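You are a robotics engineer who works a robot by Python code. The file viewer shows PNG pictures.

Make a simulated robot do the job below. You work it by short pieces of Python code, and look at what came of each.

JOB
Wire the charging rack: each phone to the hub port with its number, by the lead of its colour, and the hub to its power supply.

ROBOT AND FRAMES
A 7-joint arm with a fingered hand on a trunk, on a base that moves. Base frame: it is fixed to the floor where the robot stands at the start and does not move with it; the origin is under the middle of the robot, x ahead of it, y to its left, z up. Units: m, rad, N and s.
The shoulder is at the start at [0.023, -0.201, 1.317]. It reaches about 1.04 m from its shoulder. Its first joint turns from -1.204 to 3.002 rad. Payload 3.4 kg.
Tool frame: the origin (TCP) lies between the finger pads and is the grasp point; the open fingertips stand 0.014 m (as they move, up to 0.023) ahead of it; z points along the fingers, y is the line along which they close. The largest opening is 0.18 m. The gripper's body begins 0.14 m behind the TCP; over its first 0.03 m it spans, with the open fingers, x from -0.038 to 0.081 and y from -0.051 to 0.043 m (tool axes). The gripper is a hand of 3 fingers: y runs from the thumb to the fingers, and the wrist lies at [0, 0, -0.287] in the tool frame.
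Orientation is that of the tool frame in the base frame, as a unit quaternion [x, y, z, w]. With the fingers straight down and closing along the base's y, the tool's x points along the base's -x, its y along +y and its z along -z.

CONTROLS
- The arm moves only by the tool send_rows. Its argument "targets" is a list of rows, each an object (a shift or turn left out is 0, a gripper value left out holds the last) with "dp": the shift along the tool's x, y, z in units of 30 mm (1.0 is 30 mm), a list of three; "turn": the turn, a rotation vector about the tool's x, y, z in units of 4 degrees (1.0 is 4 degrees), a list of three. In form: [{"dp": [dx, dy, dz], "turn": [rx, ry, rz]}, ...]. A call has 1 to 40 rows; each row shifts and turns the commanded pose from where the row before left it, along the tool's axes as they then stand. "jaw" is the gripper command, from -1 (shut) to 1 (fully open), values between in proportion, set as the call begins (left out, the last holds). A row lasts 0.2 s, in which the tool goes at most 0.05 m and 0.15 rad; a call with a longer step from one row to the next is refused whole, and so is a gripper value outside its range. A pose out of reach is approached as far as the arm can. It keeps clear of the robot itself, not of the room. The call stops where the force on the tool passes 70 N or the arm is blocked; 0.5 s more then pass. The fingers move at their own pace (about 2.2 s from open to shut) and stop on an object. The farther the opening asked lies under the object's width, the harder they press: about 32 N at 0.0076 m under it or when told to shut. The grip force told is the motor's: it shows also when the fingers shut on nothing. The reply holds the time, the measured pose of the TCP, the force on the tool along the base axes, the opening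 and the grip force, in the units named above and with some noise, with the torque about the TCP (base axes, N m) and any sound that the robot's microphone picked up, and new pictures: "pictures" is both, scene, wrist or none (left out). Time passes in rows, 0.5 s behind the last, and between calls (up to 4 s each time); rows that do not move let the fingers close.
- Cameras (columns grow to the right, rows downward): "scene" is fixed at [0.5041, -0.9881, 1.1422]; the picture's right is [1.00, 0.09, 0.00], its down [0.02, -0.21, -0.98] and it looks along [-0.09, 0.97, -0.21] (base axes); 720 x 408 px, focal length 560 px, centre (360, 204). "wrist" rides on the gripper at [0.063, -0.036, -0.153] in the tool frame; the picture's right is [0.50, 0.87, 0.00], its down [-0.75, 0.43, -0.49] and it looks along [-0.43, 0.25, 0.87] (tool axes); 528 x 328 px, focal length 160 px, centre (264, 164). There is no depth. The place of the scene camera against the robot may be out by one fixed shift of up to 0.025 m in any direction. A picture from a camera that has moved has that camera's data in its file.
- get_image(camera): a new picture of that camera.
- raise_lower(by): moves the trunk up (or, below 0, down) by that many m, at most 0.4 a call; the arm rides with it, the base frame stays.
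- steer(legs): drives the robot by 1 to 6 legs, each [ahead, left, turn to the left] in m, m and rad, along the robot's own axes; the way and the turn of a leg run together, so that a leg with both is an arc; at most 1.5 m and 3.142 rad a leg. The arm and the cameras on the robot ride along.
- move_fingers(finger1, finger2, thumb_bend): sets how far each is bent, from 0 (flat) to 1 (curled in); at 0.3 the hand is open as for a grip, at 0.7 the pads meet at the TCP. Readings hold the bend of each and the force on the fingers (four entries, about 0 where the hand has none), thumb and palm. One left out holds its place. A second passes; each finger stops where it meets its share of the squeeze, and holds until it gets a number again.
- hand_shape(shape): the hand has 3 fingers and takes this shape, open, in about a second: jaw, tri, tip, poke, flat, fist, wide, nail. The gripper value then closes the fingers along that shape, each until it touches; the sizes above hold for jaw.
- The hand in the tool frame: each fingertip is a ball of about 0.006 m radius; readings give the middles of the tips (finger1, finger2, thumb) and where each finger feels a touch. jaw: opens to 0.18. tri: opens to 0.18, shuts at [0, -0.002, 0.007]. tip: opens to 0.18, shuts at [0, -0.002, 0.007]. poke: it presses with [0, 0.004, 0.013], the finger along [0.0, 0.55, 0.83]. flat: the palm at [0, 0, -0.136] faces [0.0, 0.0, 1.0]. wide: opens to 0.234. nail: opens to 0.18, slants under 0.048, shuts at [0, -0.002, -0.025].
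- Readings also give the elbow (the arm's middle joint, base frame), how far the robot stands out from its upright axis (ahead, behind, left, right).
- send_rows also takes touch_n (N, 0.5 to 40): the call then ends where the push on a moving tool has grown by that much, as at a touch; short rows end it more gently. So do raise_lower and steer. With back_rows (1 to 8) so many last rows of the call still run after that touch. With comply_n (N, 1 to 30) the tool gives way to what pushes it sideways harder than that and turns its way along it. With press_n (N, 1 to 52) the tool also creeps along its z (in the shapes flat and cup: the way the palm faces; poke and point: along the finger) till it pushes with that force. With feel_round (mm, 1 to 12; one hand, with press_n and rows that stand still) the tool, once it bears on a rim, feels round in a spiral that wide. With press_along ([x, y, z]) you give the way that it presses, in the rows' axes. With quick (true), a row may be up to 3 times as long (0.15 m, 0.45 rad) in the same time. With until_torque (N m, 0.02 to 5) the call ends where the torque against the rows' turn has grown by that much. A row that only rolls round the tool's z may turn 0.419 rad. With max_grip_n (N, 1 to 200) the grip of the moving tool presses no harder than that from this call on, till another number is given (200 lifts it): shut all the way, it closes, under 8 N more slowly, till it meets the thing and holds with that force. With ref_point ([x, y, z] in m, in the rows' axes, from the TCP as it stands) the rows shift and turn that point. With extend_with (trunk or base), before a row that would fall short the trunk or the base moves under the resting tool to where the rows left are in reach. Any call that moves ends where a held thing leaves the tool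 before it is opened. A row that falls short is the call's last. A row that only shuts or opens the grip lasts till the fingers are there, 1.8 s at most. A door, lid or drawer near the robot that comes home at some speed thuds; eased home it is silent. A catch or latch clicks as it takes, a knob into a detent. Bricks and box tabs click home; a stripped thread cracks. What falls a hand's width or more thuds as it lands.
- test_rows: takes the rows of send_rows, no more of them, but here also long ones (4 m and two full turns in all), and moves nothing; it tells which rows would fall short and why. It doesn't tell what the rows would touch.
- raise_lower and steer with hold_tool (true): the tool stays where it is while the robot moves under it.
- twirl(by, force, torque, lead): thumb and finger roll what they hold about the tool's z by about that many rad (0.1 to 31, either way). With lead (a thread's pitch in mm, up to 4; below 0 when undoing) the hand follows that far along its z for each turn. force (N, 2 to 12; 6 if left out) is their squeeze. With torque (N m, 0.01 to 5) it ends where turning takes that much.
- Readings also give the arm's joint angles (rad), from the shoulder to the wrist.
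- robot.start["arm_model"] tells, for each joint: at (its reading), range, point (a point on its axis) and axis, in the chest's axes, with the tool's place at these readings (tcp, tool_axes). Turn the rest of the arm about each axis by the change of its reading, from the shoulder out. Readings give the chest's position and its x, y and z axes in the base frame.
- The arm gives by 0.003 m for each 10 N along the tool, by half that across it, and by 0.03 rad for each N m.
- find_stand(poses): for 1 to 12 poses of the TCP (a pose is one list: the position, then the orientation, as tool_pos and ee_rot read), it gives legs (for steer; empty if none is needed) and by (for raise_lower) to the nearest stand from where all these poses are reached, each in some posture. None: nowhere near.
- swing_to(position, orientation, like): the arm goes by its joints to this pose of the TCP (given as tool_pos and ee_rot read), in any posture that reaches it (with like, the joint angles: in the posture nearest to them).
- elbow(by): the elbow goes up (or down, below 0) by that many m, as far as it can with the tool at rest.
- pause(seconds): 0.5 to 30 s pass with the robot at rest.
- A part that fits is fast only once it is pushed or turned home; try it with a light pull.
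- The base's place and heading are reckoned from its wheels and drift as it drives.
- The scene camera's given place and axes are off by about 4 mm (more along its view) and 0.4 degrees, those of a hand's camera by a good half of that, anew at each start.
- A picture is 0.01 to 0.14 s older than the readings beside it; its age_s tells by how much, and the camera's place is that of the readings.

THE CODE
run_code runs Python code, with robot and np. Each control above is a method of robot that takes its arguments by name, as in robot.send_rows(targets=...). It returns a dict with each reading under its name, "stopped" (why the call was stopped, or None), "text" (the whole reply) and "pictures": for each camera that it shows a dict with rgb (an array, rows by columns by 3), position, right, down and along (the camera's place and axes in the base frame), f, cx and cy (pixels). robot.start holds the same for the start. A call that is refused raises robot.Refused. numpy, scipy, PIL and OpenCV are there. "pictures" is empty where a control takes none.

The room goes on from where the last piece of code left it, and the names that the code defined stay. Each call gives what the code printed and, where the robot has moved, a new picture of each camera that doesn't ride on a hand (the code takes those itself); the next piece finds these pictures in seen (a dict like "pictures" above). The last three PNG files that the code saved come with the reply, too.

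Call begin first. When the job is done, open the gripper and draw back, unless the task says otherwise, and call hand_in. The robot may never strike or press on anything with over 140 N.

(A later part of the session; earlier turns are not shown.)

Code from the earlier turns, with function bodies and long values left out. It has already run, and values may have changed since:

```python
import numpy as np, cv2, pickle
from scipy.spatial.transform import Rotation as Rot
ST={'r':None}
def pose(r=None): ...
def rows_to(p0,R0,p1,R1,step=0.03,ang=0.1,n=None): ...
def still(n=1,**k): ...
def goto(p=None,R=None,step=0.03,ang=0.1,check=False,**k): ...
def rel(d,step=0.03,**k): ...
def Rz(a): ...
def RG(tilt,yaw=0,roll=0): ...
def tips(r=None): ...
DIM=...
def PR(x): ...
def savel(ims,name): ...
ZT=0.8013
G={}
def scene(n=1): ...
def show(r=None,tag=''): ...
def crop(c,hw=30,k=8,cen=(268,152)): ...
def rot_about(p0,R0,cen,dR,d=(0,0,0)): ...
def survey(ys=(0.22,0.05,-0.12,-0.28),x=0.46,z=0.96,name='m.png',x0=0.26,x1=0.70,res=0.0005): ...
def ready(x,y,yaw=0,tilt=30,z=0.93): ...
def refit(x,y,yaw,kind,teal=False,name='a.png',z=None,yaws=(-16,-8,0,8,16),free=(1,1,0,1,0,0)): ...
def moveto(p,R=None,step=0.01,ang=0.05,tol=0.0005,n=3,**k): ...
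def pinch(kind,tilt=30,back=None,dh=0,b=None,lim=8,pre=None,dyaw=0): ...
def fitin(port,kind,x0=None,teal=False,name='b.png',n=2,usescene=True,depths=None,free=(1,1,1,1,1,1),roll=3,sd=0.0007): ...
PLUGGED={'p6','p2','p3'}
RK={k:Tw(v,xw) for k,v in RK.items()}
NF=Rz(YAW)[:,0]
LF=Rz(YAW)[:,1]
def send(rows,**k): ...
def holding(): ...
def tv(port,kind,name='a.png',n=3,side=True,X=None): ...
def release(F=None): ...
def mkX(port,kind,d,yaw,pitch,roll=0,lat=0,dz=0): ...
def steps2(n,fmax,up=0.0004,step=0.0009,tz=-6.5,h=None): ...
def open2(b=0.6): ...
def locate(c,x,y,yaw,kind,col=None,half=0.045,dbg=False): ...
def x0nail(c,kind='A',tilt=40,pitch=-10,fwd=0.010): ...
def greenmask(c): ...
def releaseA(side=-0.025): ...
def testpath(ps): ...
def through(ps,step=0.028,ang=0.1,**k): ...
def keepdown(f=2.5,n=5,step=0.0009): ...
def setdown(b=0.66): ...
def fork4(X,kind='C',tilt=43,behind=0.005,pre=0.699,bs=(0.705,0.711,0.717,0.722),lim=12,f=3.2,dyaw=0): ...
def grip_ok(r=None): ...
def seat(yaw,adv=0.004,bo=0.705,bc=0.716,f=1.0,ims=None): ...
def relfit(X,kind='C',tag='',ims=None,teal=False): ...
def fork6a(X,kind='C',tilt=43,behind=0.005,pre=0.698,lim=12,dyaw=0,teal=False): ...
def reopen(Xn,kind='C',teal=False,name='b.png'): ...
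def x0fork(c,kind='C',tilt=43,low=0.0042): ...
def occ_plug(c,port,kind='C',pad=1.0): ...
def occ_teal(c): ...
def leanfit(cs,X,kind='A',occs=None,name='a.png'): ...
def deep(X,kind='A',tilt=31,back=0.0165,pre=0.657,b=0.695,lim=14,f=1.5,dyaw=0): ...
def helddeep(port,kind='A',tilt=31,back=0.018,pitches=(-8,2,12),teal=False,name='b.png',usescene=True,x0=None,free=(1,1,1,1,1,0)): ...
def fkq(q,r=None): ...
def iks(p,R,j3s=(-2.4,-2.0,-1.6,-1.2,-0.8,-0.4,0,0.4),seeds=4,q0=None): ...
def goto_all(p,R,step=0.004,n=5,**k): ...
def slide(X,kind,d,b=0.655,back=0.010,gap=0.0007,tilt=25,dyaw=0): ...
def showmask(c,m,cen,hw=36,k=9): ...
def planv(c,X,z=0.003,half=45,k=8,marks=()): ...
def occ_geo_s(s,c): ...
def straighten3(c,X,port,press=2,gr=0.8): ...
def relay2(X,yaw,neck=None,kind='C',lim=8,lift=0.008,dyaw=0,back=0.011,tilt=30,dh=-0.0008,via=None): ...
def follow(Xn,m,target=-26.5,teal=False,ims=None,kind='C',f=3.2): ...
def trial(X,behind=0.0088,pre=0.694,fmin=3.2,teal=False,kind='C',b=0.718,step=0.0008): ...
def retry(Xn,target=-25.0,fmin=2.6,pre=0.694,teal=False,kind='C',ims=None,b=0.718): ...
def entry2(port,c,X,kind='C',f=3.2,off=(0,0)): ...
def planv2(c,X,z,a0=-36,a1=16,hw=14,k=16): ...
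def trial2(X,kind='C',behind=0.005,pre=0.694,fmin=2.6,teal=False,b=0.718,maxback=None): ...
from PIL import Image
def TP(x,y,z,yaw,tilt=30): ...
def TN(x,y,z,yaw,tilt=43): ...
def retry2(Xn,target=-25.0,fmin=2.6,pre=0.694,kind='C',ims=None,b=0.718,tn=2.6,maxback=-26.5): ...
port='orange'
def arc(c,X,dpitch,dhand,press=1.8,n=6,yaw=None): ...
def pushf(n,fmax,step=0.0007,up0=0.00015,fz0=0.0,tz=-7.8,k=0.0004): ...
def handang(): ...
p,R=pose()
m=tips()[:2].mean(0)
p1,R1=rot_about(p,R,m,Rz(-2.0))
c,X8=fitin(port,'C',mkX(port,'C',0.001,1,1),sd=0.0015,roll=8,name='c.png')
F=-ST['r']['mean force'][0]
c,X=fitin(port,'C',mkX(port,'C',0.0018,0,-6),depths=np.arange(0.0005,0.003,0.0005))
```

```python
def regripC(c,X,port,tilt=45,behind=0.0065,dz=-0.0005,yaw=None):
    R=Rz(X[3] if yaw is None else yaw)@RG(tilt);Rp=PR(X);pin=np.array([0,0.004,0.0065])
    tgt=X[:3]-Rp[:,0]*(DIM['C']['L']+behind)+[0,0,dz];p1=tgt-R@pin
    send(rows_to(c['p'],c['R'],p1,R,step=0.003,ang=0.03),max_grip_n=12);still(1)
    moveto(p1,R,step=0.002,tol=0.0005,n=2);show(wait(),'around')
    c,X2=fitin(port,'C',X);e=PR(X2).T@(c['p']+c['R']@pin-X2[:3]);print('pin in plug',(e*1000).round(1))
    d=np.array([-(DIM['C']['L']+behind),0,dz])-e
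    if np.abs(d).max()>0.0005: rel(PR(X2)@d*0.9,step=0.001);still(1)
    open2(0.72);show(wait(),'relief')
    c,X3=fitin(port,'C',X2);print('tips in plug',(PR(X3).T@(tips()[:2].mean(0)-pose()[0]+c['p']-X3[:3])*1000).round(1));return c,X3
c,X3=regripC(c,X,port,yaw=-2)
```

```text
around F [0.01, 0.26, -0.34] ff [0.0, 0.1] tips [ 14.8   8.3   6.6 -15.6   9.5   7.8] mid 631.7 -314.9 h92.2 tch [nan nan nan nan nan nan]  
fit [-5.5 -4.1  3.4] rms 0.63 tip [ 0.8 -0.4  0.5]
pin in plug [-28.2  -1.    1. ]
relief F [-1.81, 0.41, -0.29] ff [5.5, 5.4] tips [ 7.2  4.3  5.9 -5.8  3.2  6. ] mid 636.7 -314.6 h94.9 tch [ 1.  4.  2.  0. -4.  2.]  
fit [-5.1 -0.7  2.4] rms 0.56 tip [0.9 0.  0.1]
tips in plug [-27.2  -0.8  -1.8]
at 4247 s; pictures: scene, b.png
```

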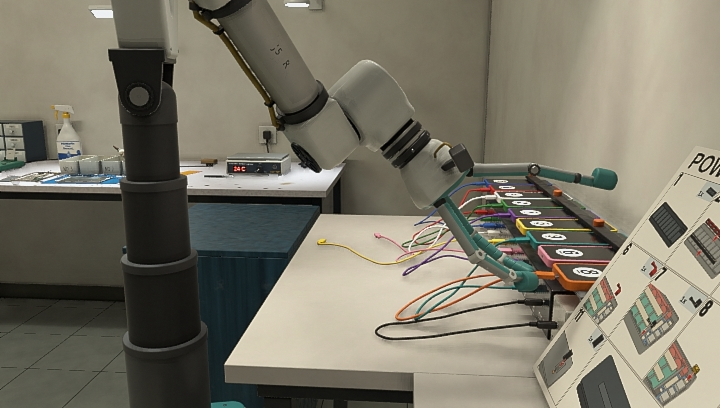

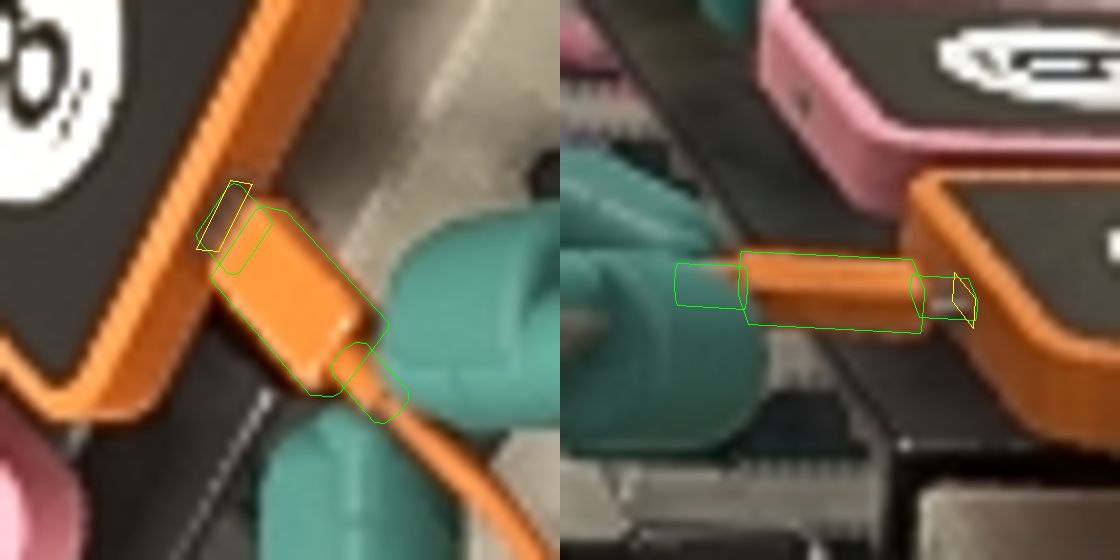

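```python
p1,R1=rot_about(c['p'],c['R'],RK[port],Rz(4.0))
r=send(rows_to(c['p'],c['R'],p1-LF*0.0008+[0,0,-0.0005],R1,ang=0.02),press_n=2.2,press_along=list(R1.T@NF));show(wait(),'straight')
ok=steps2(10,7.8,up=0.0002,h=RK[port][2]-0.0025,step=0.001)
c,X4=fitin(port,'C',mkX(port,'C',0.0018,0,-1));print('tips in plug',(PR(X4).T@(tips()[:2].mean(0)-pose()[0]+c['p']-X4[:3])*1000).round(1))
c=tv(port,'C')
```

```text
straight F [-1.44, 0.16, 0.04] ff [5.0, 5.6] tips [ 7.2  4.3  5.9 -5.8  3.2  6. ] mid 636.1 -319.0 h94.9 tch [ 1.  5.  1.  1. -4.  1.]  
q0 F [-3.45, 0.5, 0.18] ff [5.6, 6.0] tips [ 7.2  4.3  5.9 -5.8  3.2  6. ] mid 635.4 -319.3 h95.2 tch [ 1.  4.  1.  0. -4. -0.]  
q1 F [-3.61, 0.27, 0.02] ff [5.8, 6.0] tips [ 7.2  4.3  5.9 -6.2  4.   6.2] mid 637.1 -317.7 h94.1 tch [-1.  4.  1.  0. -5.  1.]  
q2 F [-4.63, 0.44, 0.23] ff [5.7, 6.1] tips [ 6.9  4.4  6.4 -6.2  4.   6.2] mid 637.9 -319.5 h96.0 tch [-1.  4.  1. -1. -4.  1.]  
q3 F [-4.99, -0.06, 0.23] ff [5.6, 6.0] tips [ 6.9  4.4  6.4 -6.2  4.   6.2] mid 637.7 -317.4 h94.3 tch [-1.  4.  1. -1. -3.  1.]  
q4 F [-5.06, 0.31, -0.2] ff [5.7, 6.4] tips [ 7.   6.2  6.3 -6.2  4.   6.2] mid 638.5 -317.8 h94.1 tch [ 1.  4.  3. -1. -3.  1.]  
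q5 F [-6.51, -0.29, 0.24] ff [7.4, 4.9] tips [ 8.1  4.4  5.8 -5.   4.   5.1] mid 638.2 -320.2 h96.2 tch [ 3.  3. -0.  0. -3.  1.]  
q6 F [-7.73, -0.37, -0.07] ff [7.6, 5.2] tips [ 8.6  3.8  5.9 -5.   5.1  5.1] mid 638.5 -320.5 h95.7 tch [ 2.  2.  0.  1. -4.  1.]  
q7 F [-7.86, -0.6, -0.19] ff [7.9, 5.3] tips [ 8.6  3.8  5.9 -5.   5.1  5.1] mid 639.0 -319.7 h96.8 tch [ 1.  2.  0.  2. -3.  2.]  
fit [4.5 2.6 0.2] rms 0.55 tip [1.3 0.  0.1]
tips in plug [-24.4  -0.3  -2.9]
at 4257 s; pictures: scene, b.png, a.png
```

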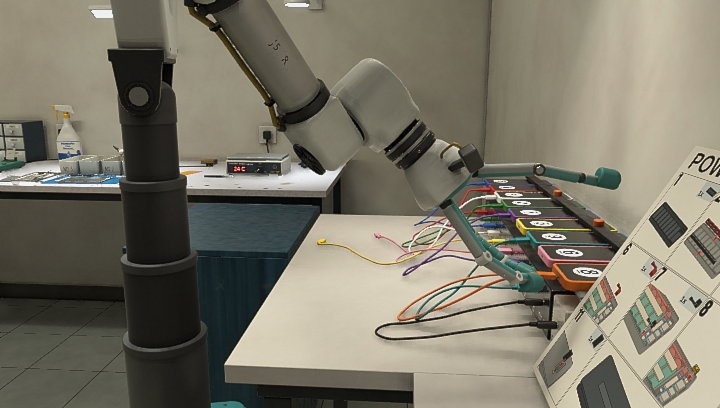

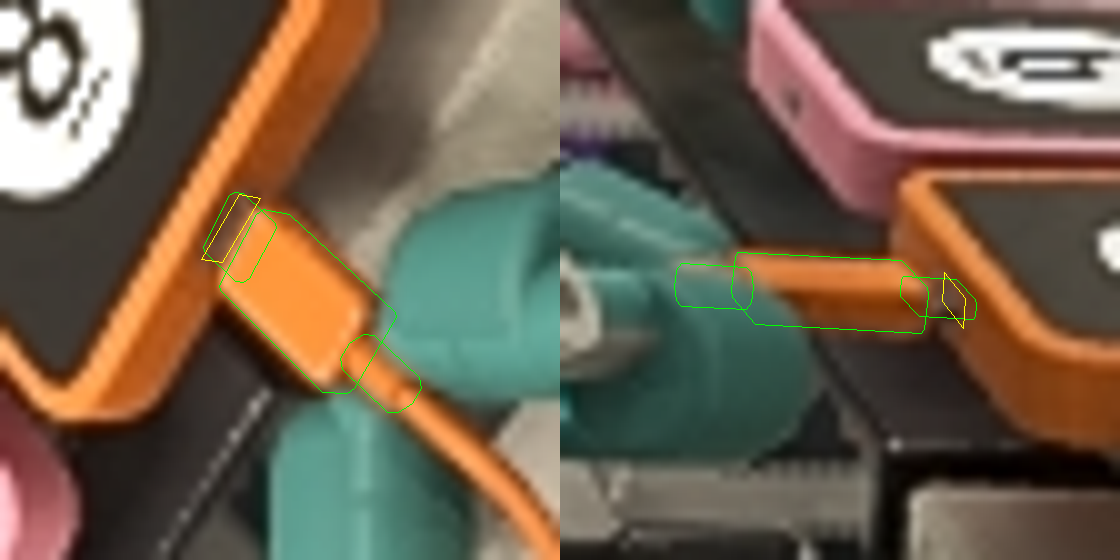

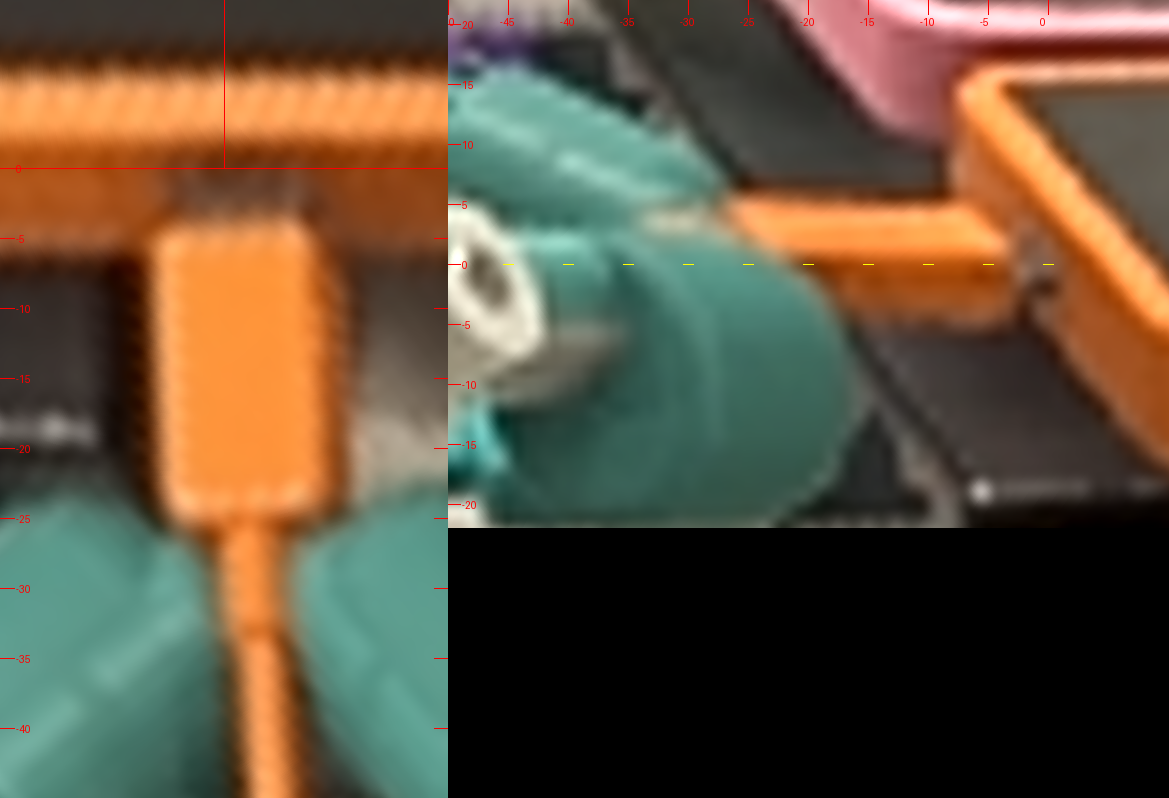

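```python
rel(LF*0.0014+[0,0,-0.0006],step=0.0008);show(wait(),'corr')
ok=steps2(14,12.8,up=0.0002,h=RK[port][2]-0.003,step=0.0009)
if ok: steps2(2,9.8,up=0.0002)
c=tv(port,'C')
```

```text
corr F [-8.59, -1.38, -0.04] ff [8.2, 5.0] tips [ 9.1  4.9  5.7 -5.   5.1  5.1] mid 638.3 -318.8 h95.4 tch [ 2.  4.  1.  1. -4.  2.]  
q0 F [-8.27, -0.71, 0.22] ff [8.2, 5.1] tips [ 9.1  4.9  5.7 -4.9  5.1  5. ] mid 639.1 -319.1 h94.5 tch [ 2.  3.  0.  1. -4.  1.]  
q1 F [-9.06, -1.29, 0.44] ff [8.7, 5.6] tips [ 9.1  4.9  5.7 -3.7  5.8  4.4] mid 639.1 -319.9 h94.8 tch [ 2.  2.  1.  3. -2. -0.]  
q2 F [-10.47, -1.32, -0.28] ff [9.4, 5.7] tips [ 8.5  5.2  5.6 -3.7  5.8  4.4] mid 640.8 -320.1 h95.7 tch [ 1.  1. -0.  2. -3. -1.]  
   >> heard: snap
q3 F [-8.34, -1.49, -0.32] ff [8.0, 5.4] tips [10.3  4.7  6.  -3.7  5.8  4.4] mid 643.7 -321.4 h94.6 tch [ 1.  4. -0.  3. -3.  1.]  
SNAP
q0 F [-8.15, -0.66, -0.05] ff [8.4, 5.0] tips [10.3  4.7  6.  -3.7  5.8  4.4] mid 643.0 -320.9 h96.4 tch [ 0.  3. -0.  3. -2.  1.]  
q1 F [-9.43, -0.86, -0.59] ff [9.1, 5.8] tips [ 9.9  5.9  6.1 -3.7  5.8  4.4] mid 642.9 -320.9 h96.2 tch [ 2.  3.  1.  3. -3.  0.]
at 4264 s; pictures: scene, a.png
```

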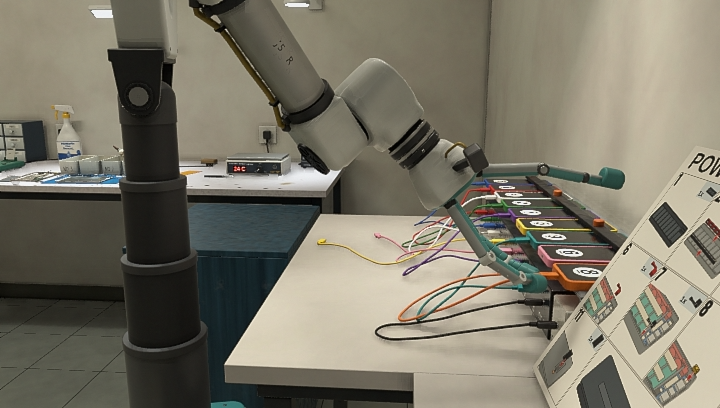

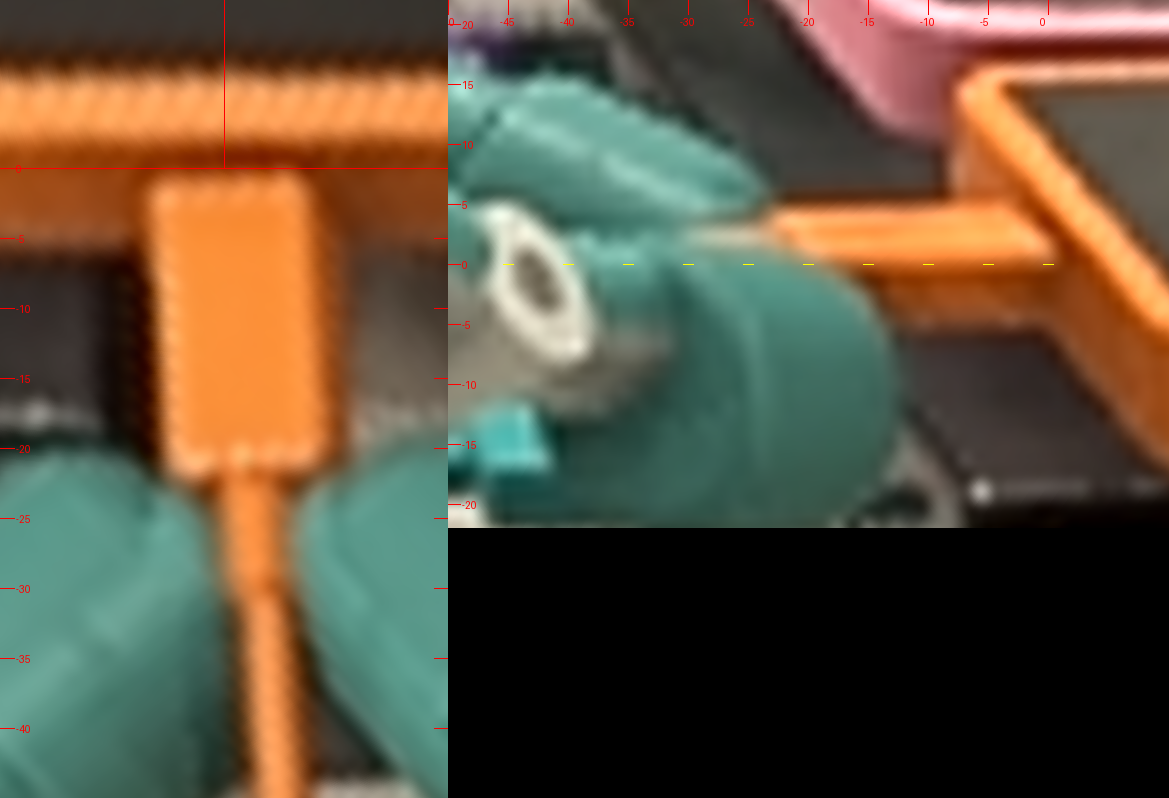

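```python
rel(LF*0.0012,step=0.0008);show(wait(),'left')
steps2(3,11.2,up=0.0002)
c=tv(port,'C',name='c.png')
release();PLUGGED.add('orange')
c=tv(port,'C')
c,X=fitin(port,'C',mkX(port,'C',0.0062,2,0))
```

```text
left F [-9.77, -1.04, -0.31] ff [9.6, 5.6] tips [ 9.9  5.9  6.1 -3.7  5.8  4.4] mid 642.9 -318.6 h95.4 tch [ 2.  3.  0.  3. -3.  0.]  
q0 F [-9.73, -0.99, -0.35] ff [9.5, 5.5] tips [ 9.9  5.9  6.1 -3.7  5.8  4.4] mid 642.9 -318.5 h95.3 tch [ 2.  3.  1.  2. -3.  1.]  
q1 F [-11.13, -0.77, -0.67] ff [10.0, 6.5] tips [ 9.6  5.9  6.4 -3.7  5.8  4.4] mid 643.3 -318.5 h95.3 tch [ 2.  3.  1.  2. -3. -0.]  
q2 F [-12.11, -0.43, -0.68] ff [10.4, 6.7] tips [ 8.9  6.7  6.1 -4.   6.7  5.2] mid 644.0 -318.3 h93.7 tch [ 2.  2.  1.  2. -3.  0.]  
eased F [-3.91, -0.25, -0.29] ff [6.7, 4.4] tips [ 9.1  3.8  5.4 -3.8  3.8  4.4] mid 642.5 -318.3 h95.8 tch [ 2.  2. -0.  0. -5.  1.]  
fit [-0.2 -2.3  2.2] rms 0.59 tip [ 5.9 -0.1  0.7]
at 4274 s; pictures: scene, c.png, a.png, b.png
```

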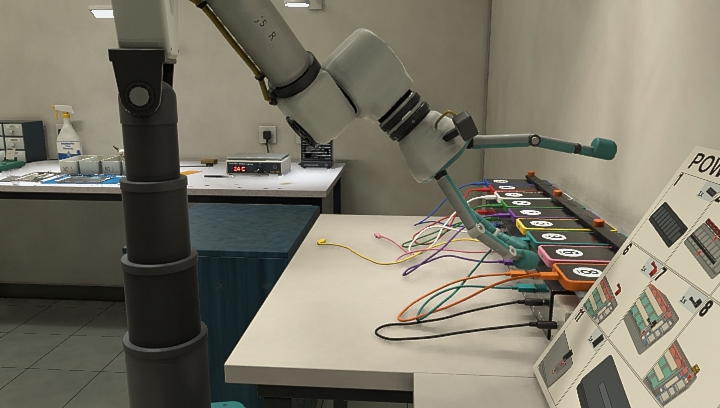

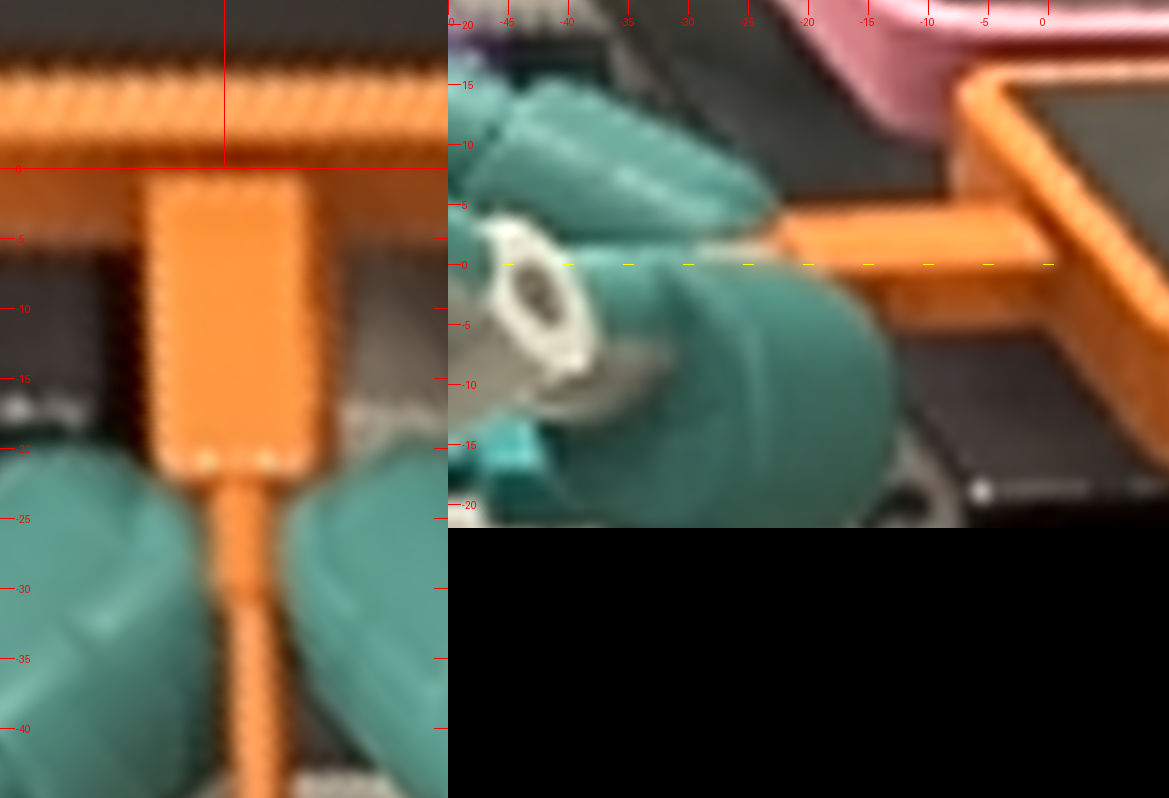

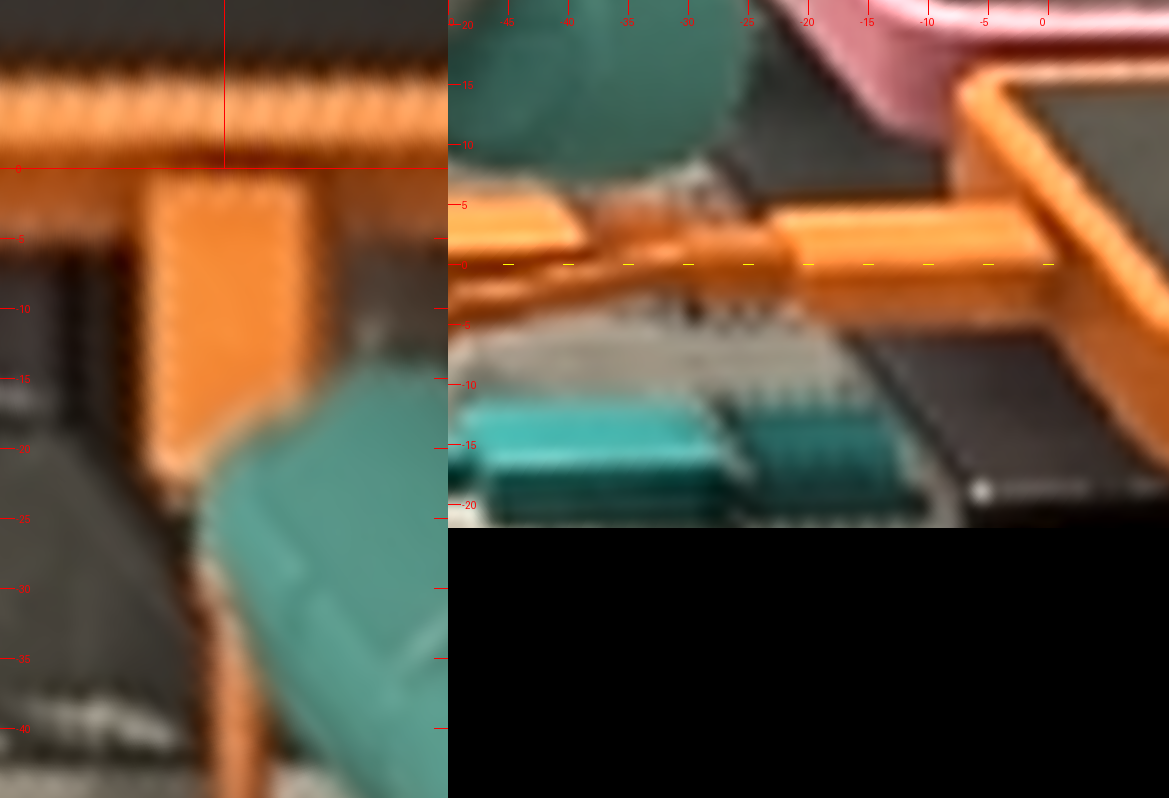

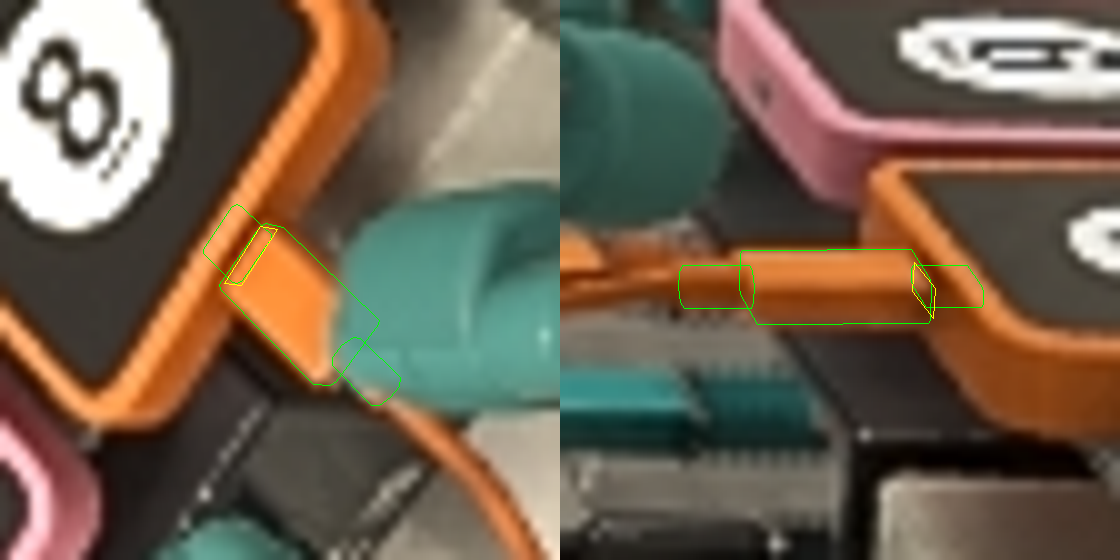

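```python
rel([-0.04,0.01,0.04],step=0.015)
goto(np.array([0.52,-0.25,1.0]),RG(30,-20),step=0.03,ang=0.1)
survey((-0.2,-0.04,0.12),x=0.47,z=1.0)
s=scene(1);savel([crop(s,130,4,cen=(420,280))],'s.png')
```

```text
at 4288 s; pictures: scene, m.png, s.png
```

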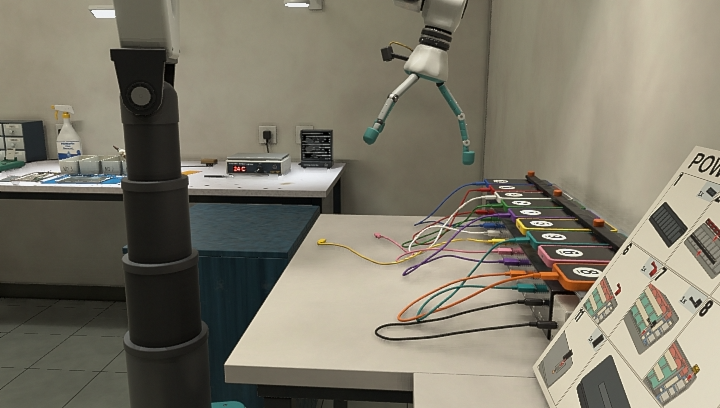

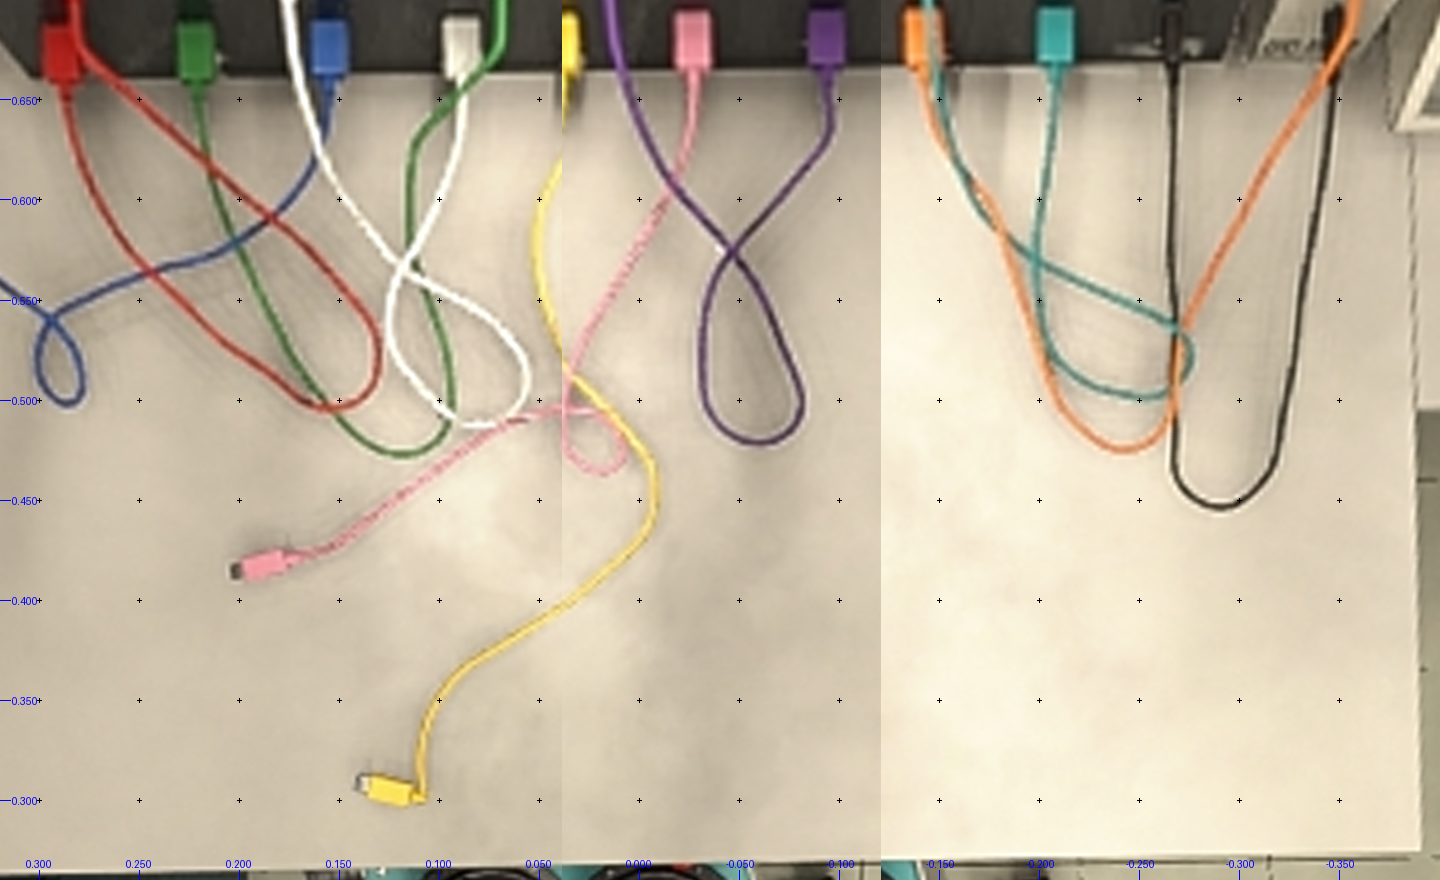

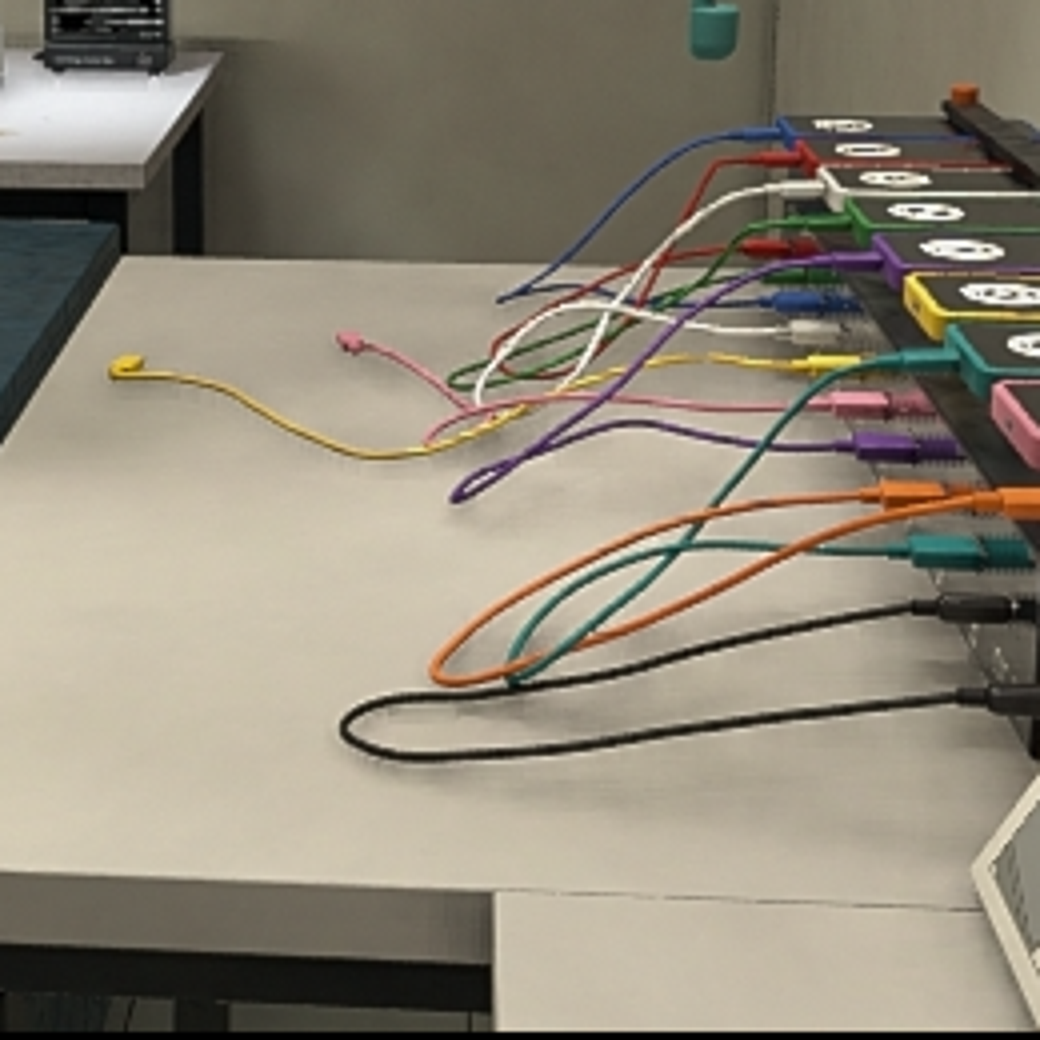

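```python
G['col']='pink'
ready(0.42,0.2,-80,30,0.94)
R=RG(30,-80);T=np.array([0.418,0.188,ZT+0.045])+Rz(-80)@np.array([-0.028,-0.009,0])
goto(T-R@np.array([0,0.0025,0.0065]),R,step=0.02,ang=0.07);still(2)
x,y,yw=locate(look(1),0.418,0.188,100,'C')
X=refit(x,y,yw,'C')
c=G['c'];savel([planv(c,X,half=60,k=6)],'p.png')
ps=[TP(0.40,0.16,0.83,-70),TP(0.37,0.11,0.845,-40),TP(0.36,0.02,0.85,0),TP(0.37,-0.07,0.84,30),TP(0.385,-0.13,0.82,50)]
print(testpath(ps))
```

```text
blob [0.4183 0.1867] 104.6 area 1.71
plug [  0.4153   0.2      0.8042 104.7839   0.       0.    ] rms 0.27 mid [0.4178 0.1902 0.8042] joints [1.203, -0.192, -1.988, 1.276, 1.349, -1.676, 0.103]
(12, 'every row is in reach\nfingertips at the last pose, as now bent (base frame): [[0.397, -0.154, 0.813], [0.357, -0.12, 0.813], [0.341, -0.18, 0.834]]')
at 4298 s; pictures: scene, a.png, p.png
```

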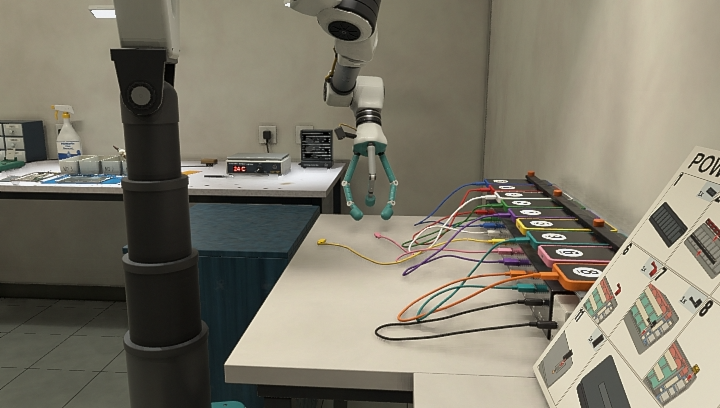

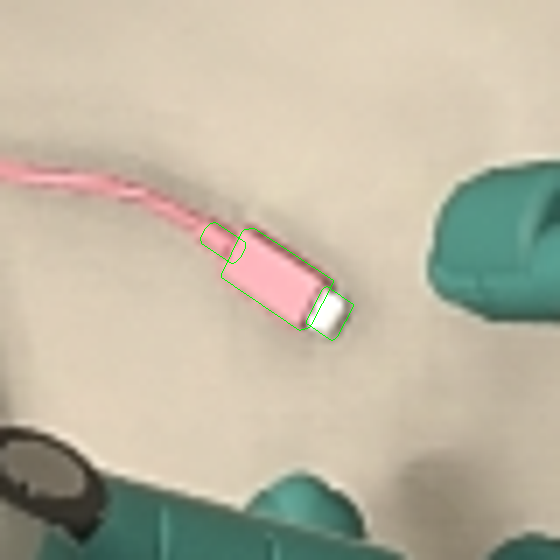

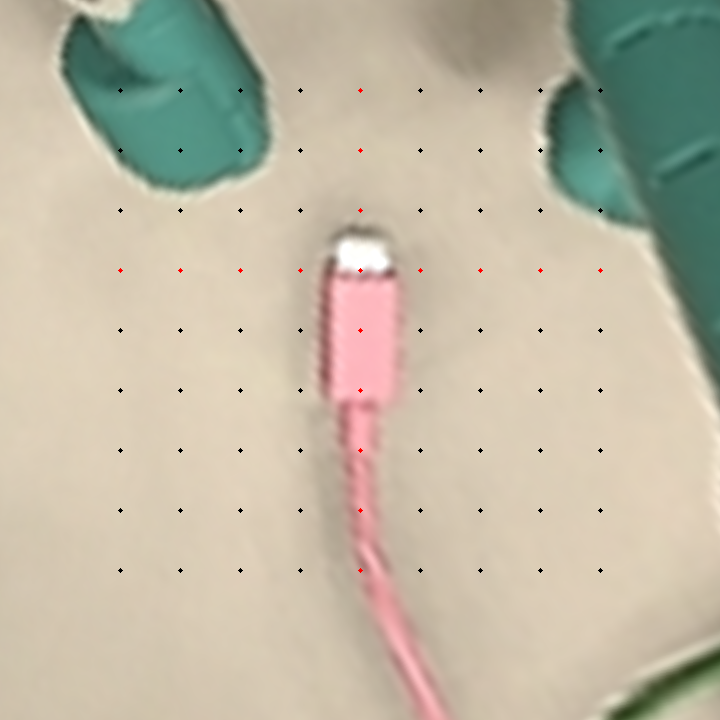

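```python
G['X']=X
pinch('C',tilt=30,back=0.010,dh=-0.0008,lim=8,dyaw=-180);holding()
rel([0,0,0.008],step=0.003);show(wait(),'lift');holding()
for q in [(0.385,0.16,0.828,-58),(0.355,0.11,0.84,-30)]:
    through([TP(*q)],step=0.007,ang=0.06);show(wait(),'c');holding()
c=look(1);s=scene(1)
Image.fromarray(c['rgb']).resize((1584,984),Image.LANCZOS).save('w.png')
savel([crop(s,100,5,cen=(410,250))],'s.png');print(ST['r']['joint angles'])
```

```text
err [ 0.1  0.8 -0.3]
pre F [-0.32, -0.07, -0.17] ff [0.0, 0.0] tips [ 13.3   8.3   7.8 -13.4   8.2   7.9] mid 417.0 193.8 h7.7 tch [nan nan nan nan nan nan]  
closed F [-0.01, -0.03, 2.56] ff [5.5, 5.6] tips [ 7.7  2.9  7.8 -8.6  3.7  8.4] mid 418.3 189.5 h11.2 tch [ 2. -1. -8. -3. -1. -7.]  
lift F [-0.25, 0.26, 0.14] ff [5.2, 5.5] tips [ 8.1  4.   7.5 -9.   6.3  7.5] mid 418.4 190.3 h17.5 tch [ 3. -1. -8. -3. -2. -8.]  
rows 7
c F [-0.11, -0.35, -0.28] ff [5.0, 5.4] tips [ 8.1  4.   7.5 -8.   7.4  7.8] mid 385.9 161.8 h25.4 tch [ 3. -0. -8. -2. -2. -8.]  
rows 9
c F [0.04, -0.2, -0.17] ff [4.9, 5.5] tips [ 7.4  3.5  7.4 -8.4  7.9  8.6] mid 351.4 110.3 h35.3 tch [ 2.  1. -7. -0. -2. -7.]  
[1.314, 0.049, -2.337, 2.049, 0.862, -1.587, -0.066]
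at 4313 s; pictures: scene, w.png, s.png
```

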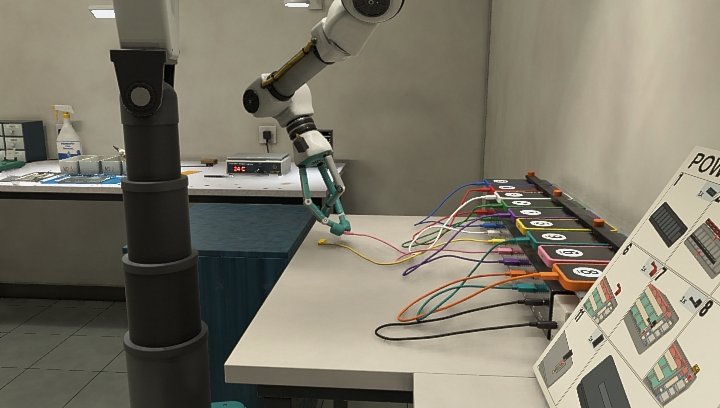

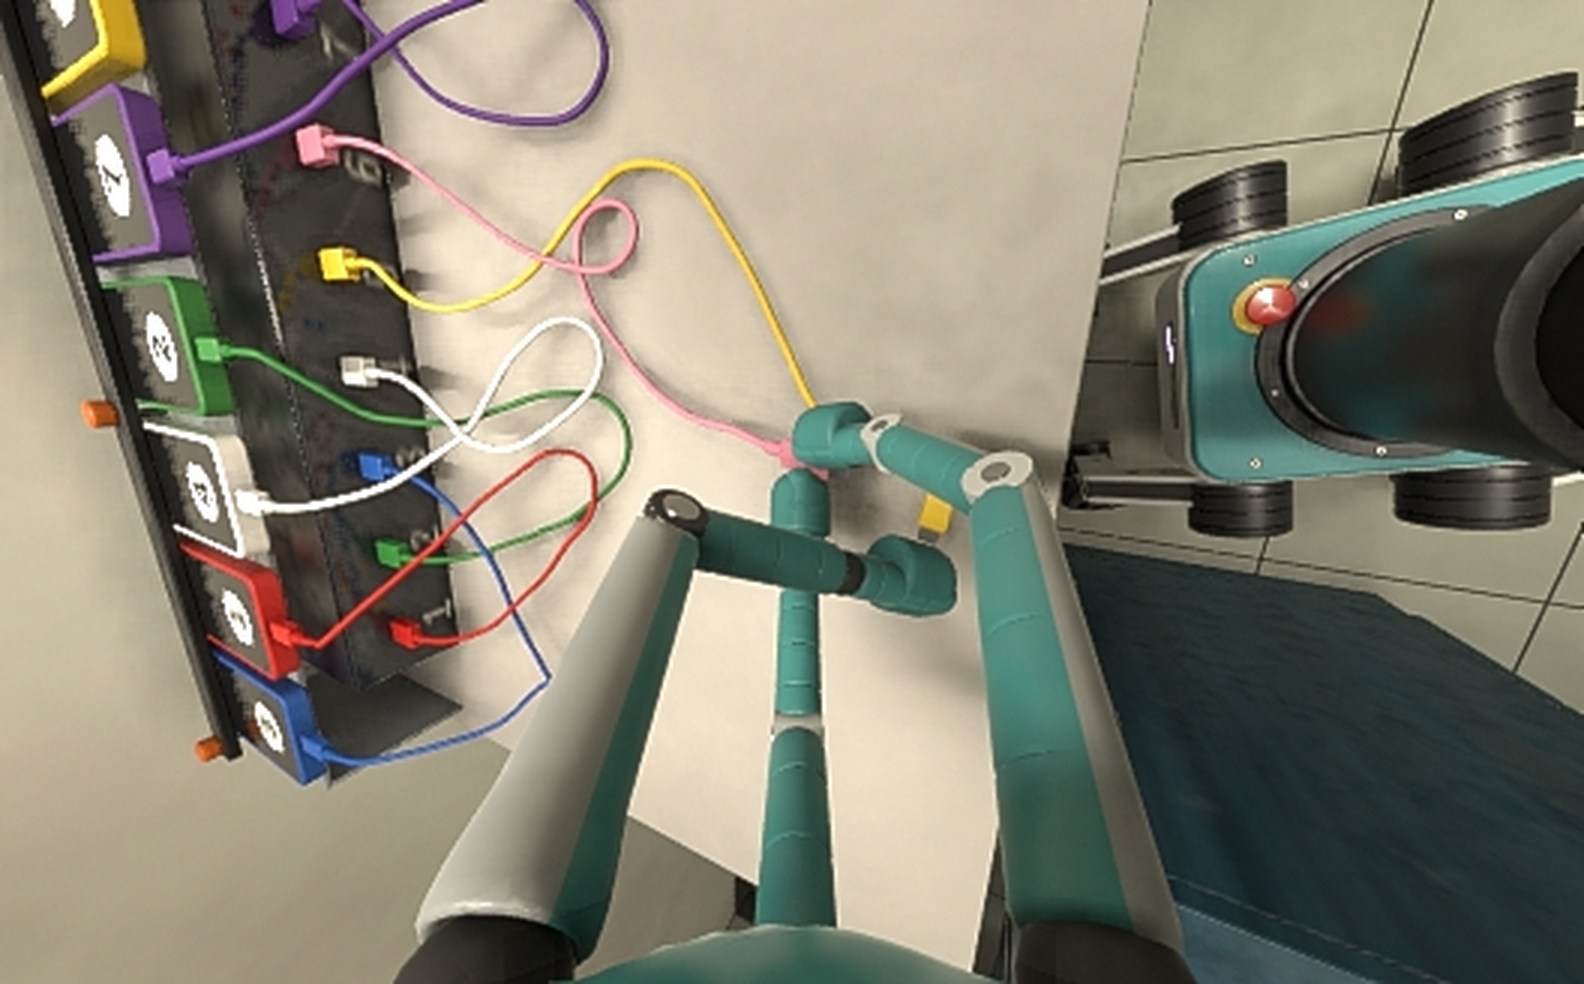

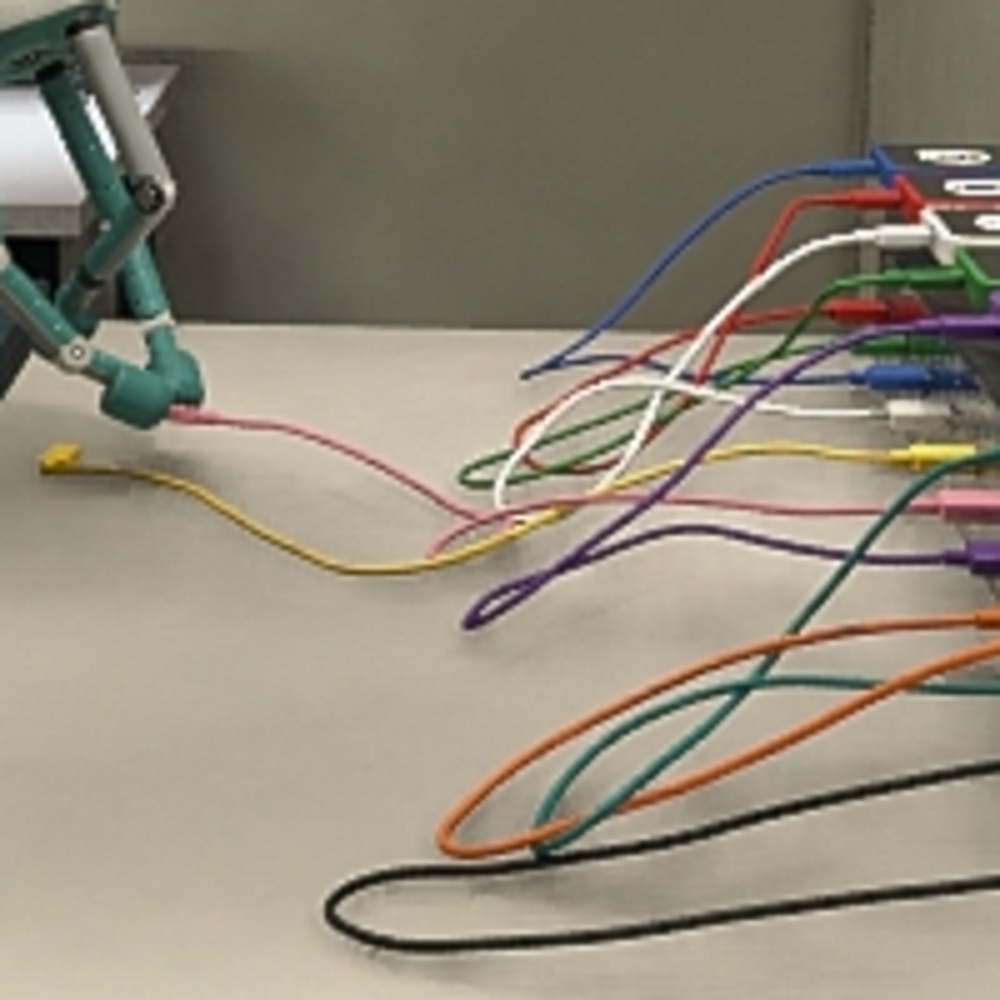

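```python
for q in [(0.335,0.06,0.85,-12),(0.315,0.01,0.855,0)]:
    t=testpath([TP(*q)])
    if 'every row' not in t[1]: print(t);break
    through([TP(*q)],step=0.006,ang=0.06);show(wait(),'c');holding()
c=look(1);s=scene(1)
Image.fromarray(c['rgb']).resize((1584,984),Image.LANCZOS).save('w.png')
savel([crop(s,110,5,cen=(400,250))],'s.png');print(ST['r']['joint angles'])
```

```text
rows 9
c F [0.21, 0.15, -0.29] ff [4.9, 5.3] tips [ 7.4  3.5  7.4 -8.4  9.7  7.9] mid 336.8 61.6 h49.1 tch [ 2.  3. -7.  2. -3. -6.]  
rows 10
c F [-0.2, 0.16, 0.08] ff [4.8, 5.4] tips [ 7.4  3.5  7.4 -8.1  9.   7.9] mid 312.0 9.1 h49.7 tch [ 2.  4. -7.  1. -2. -7.]  
[1.058, 0.52, -2.407, 2.36, 0.117, -1.726, -0.641]
at 4318 s; pictures: scene, w.png, s.png
```

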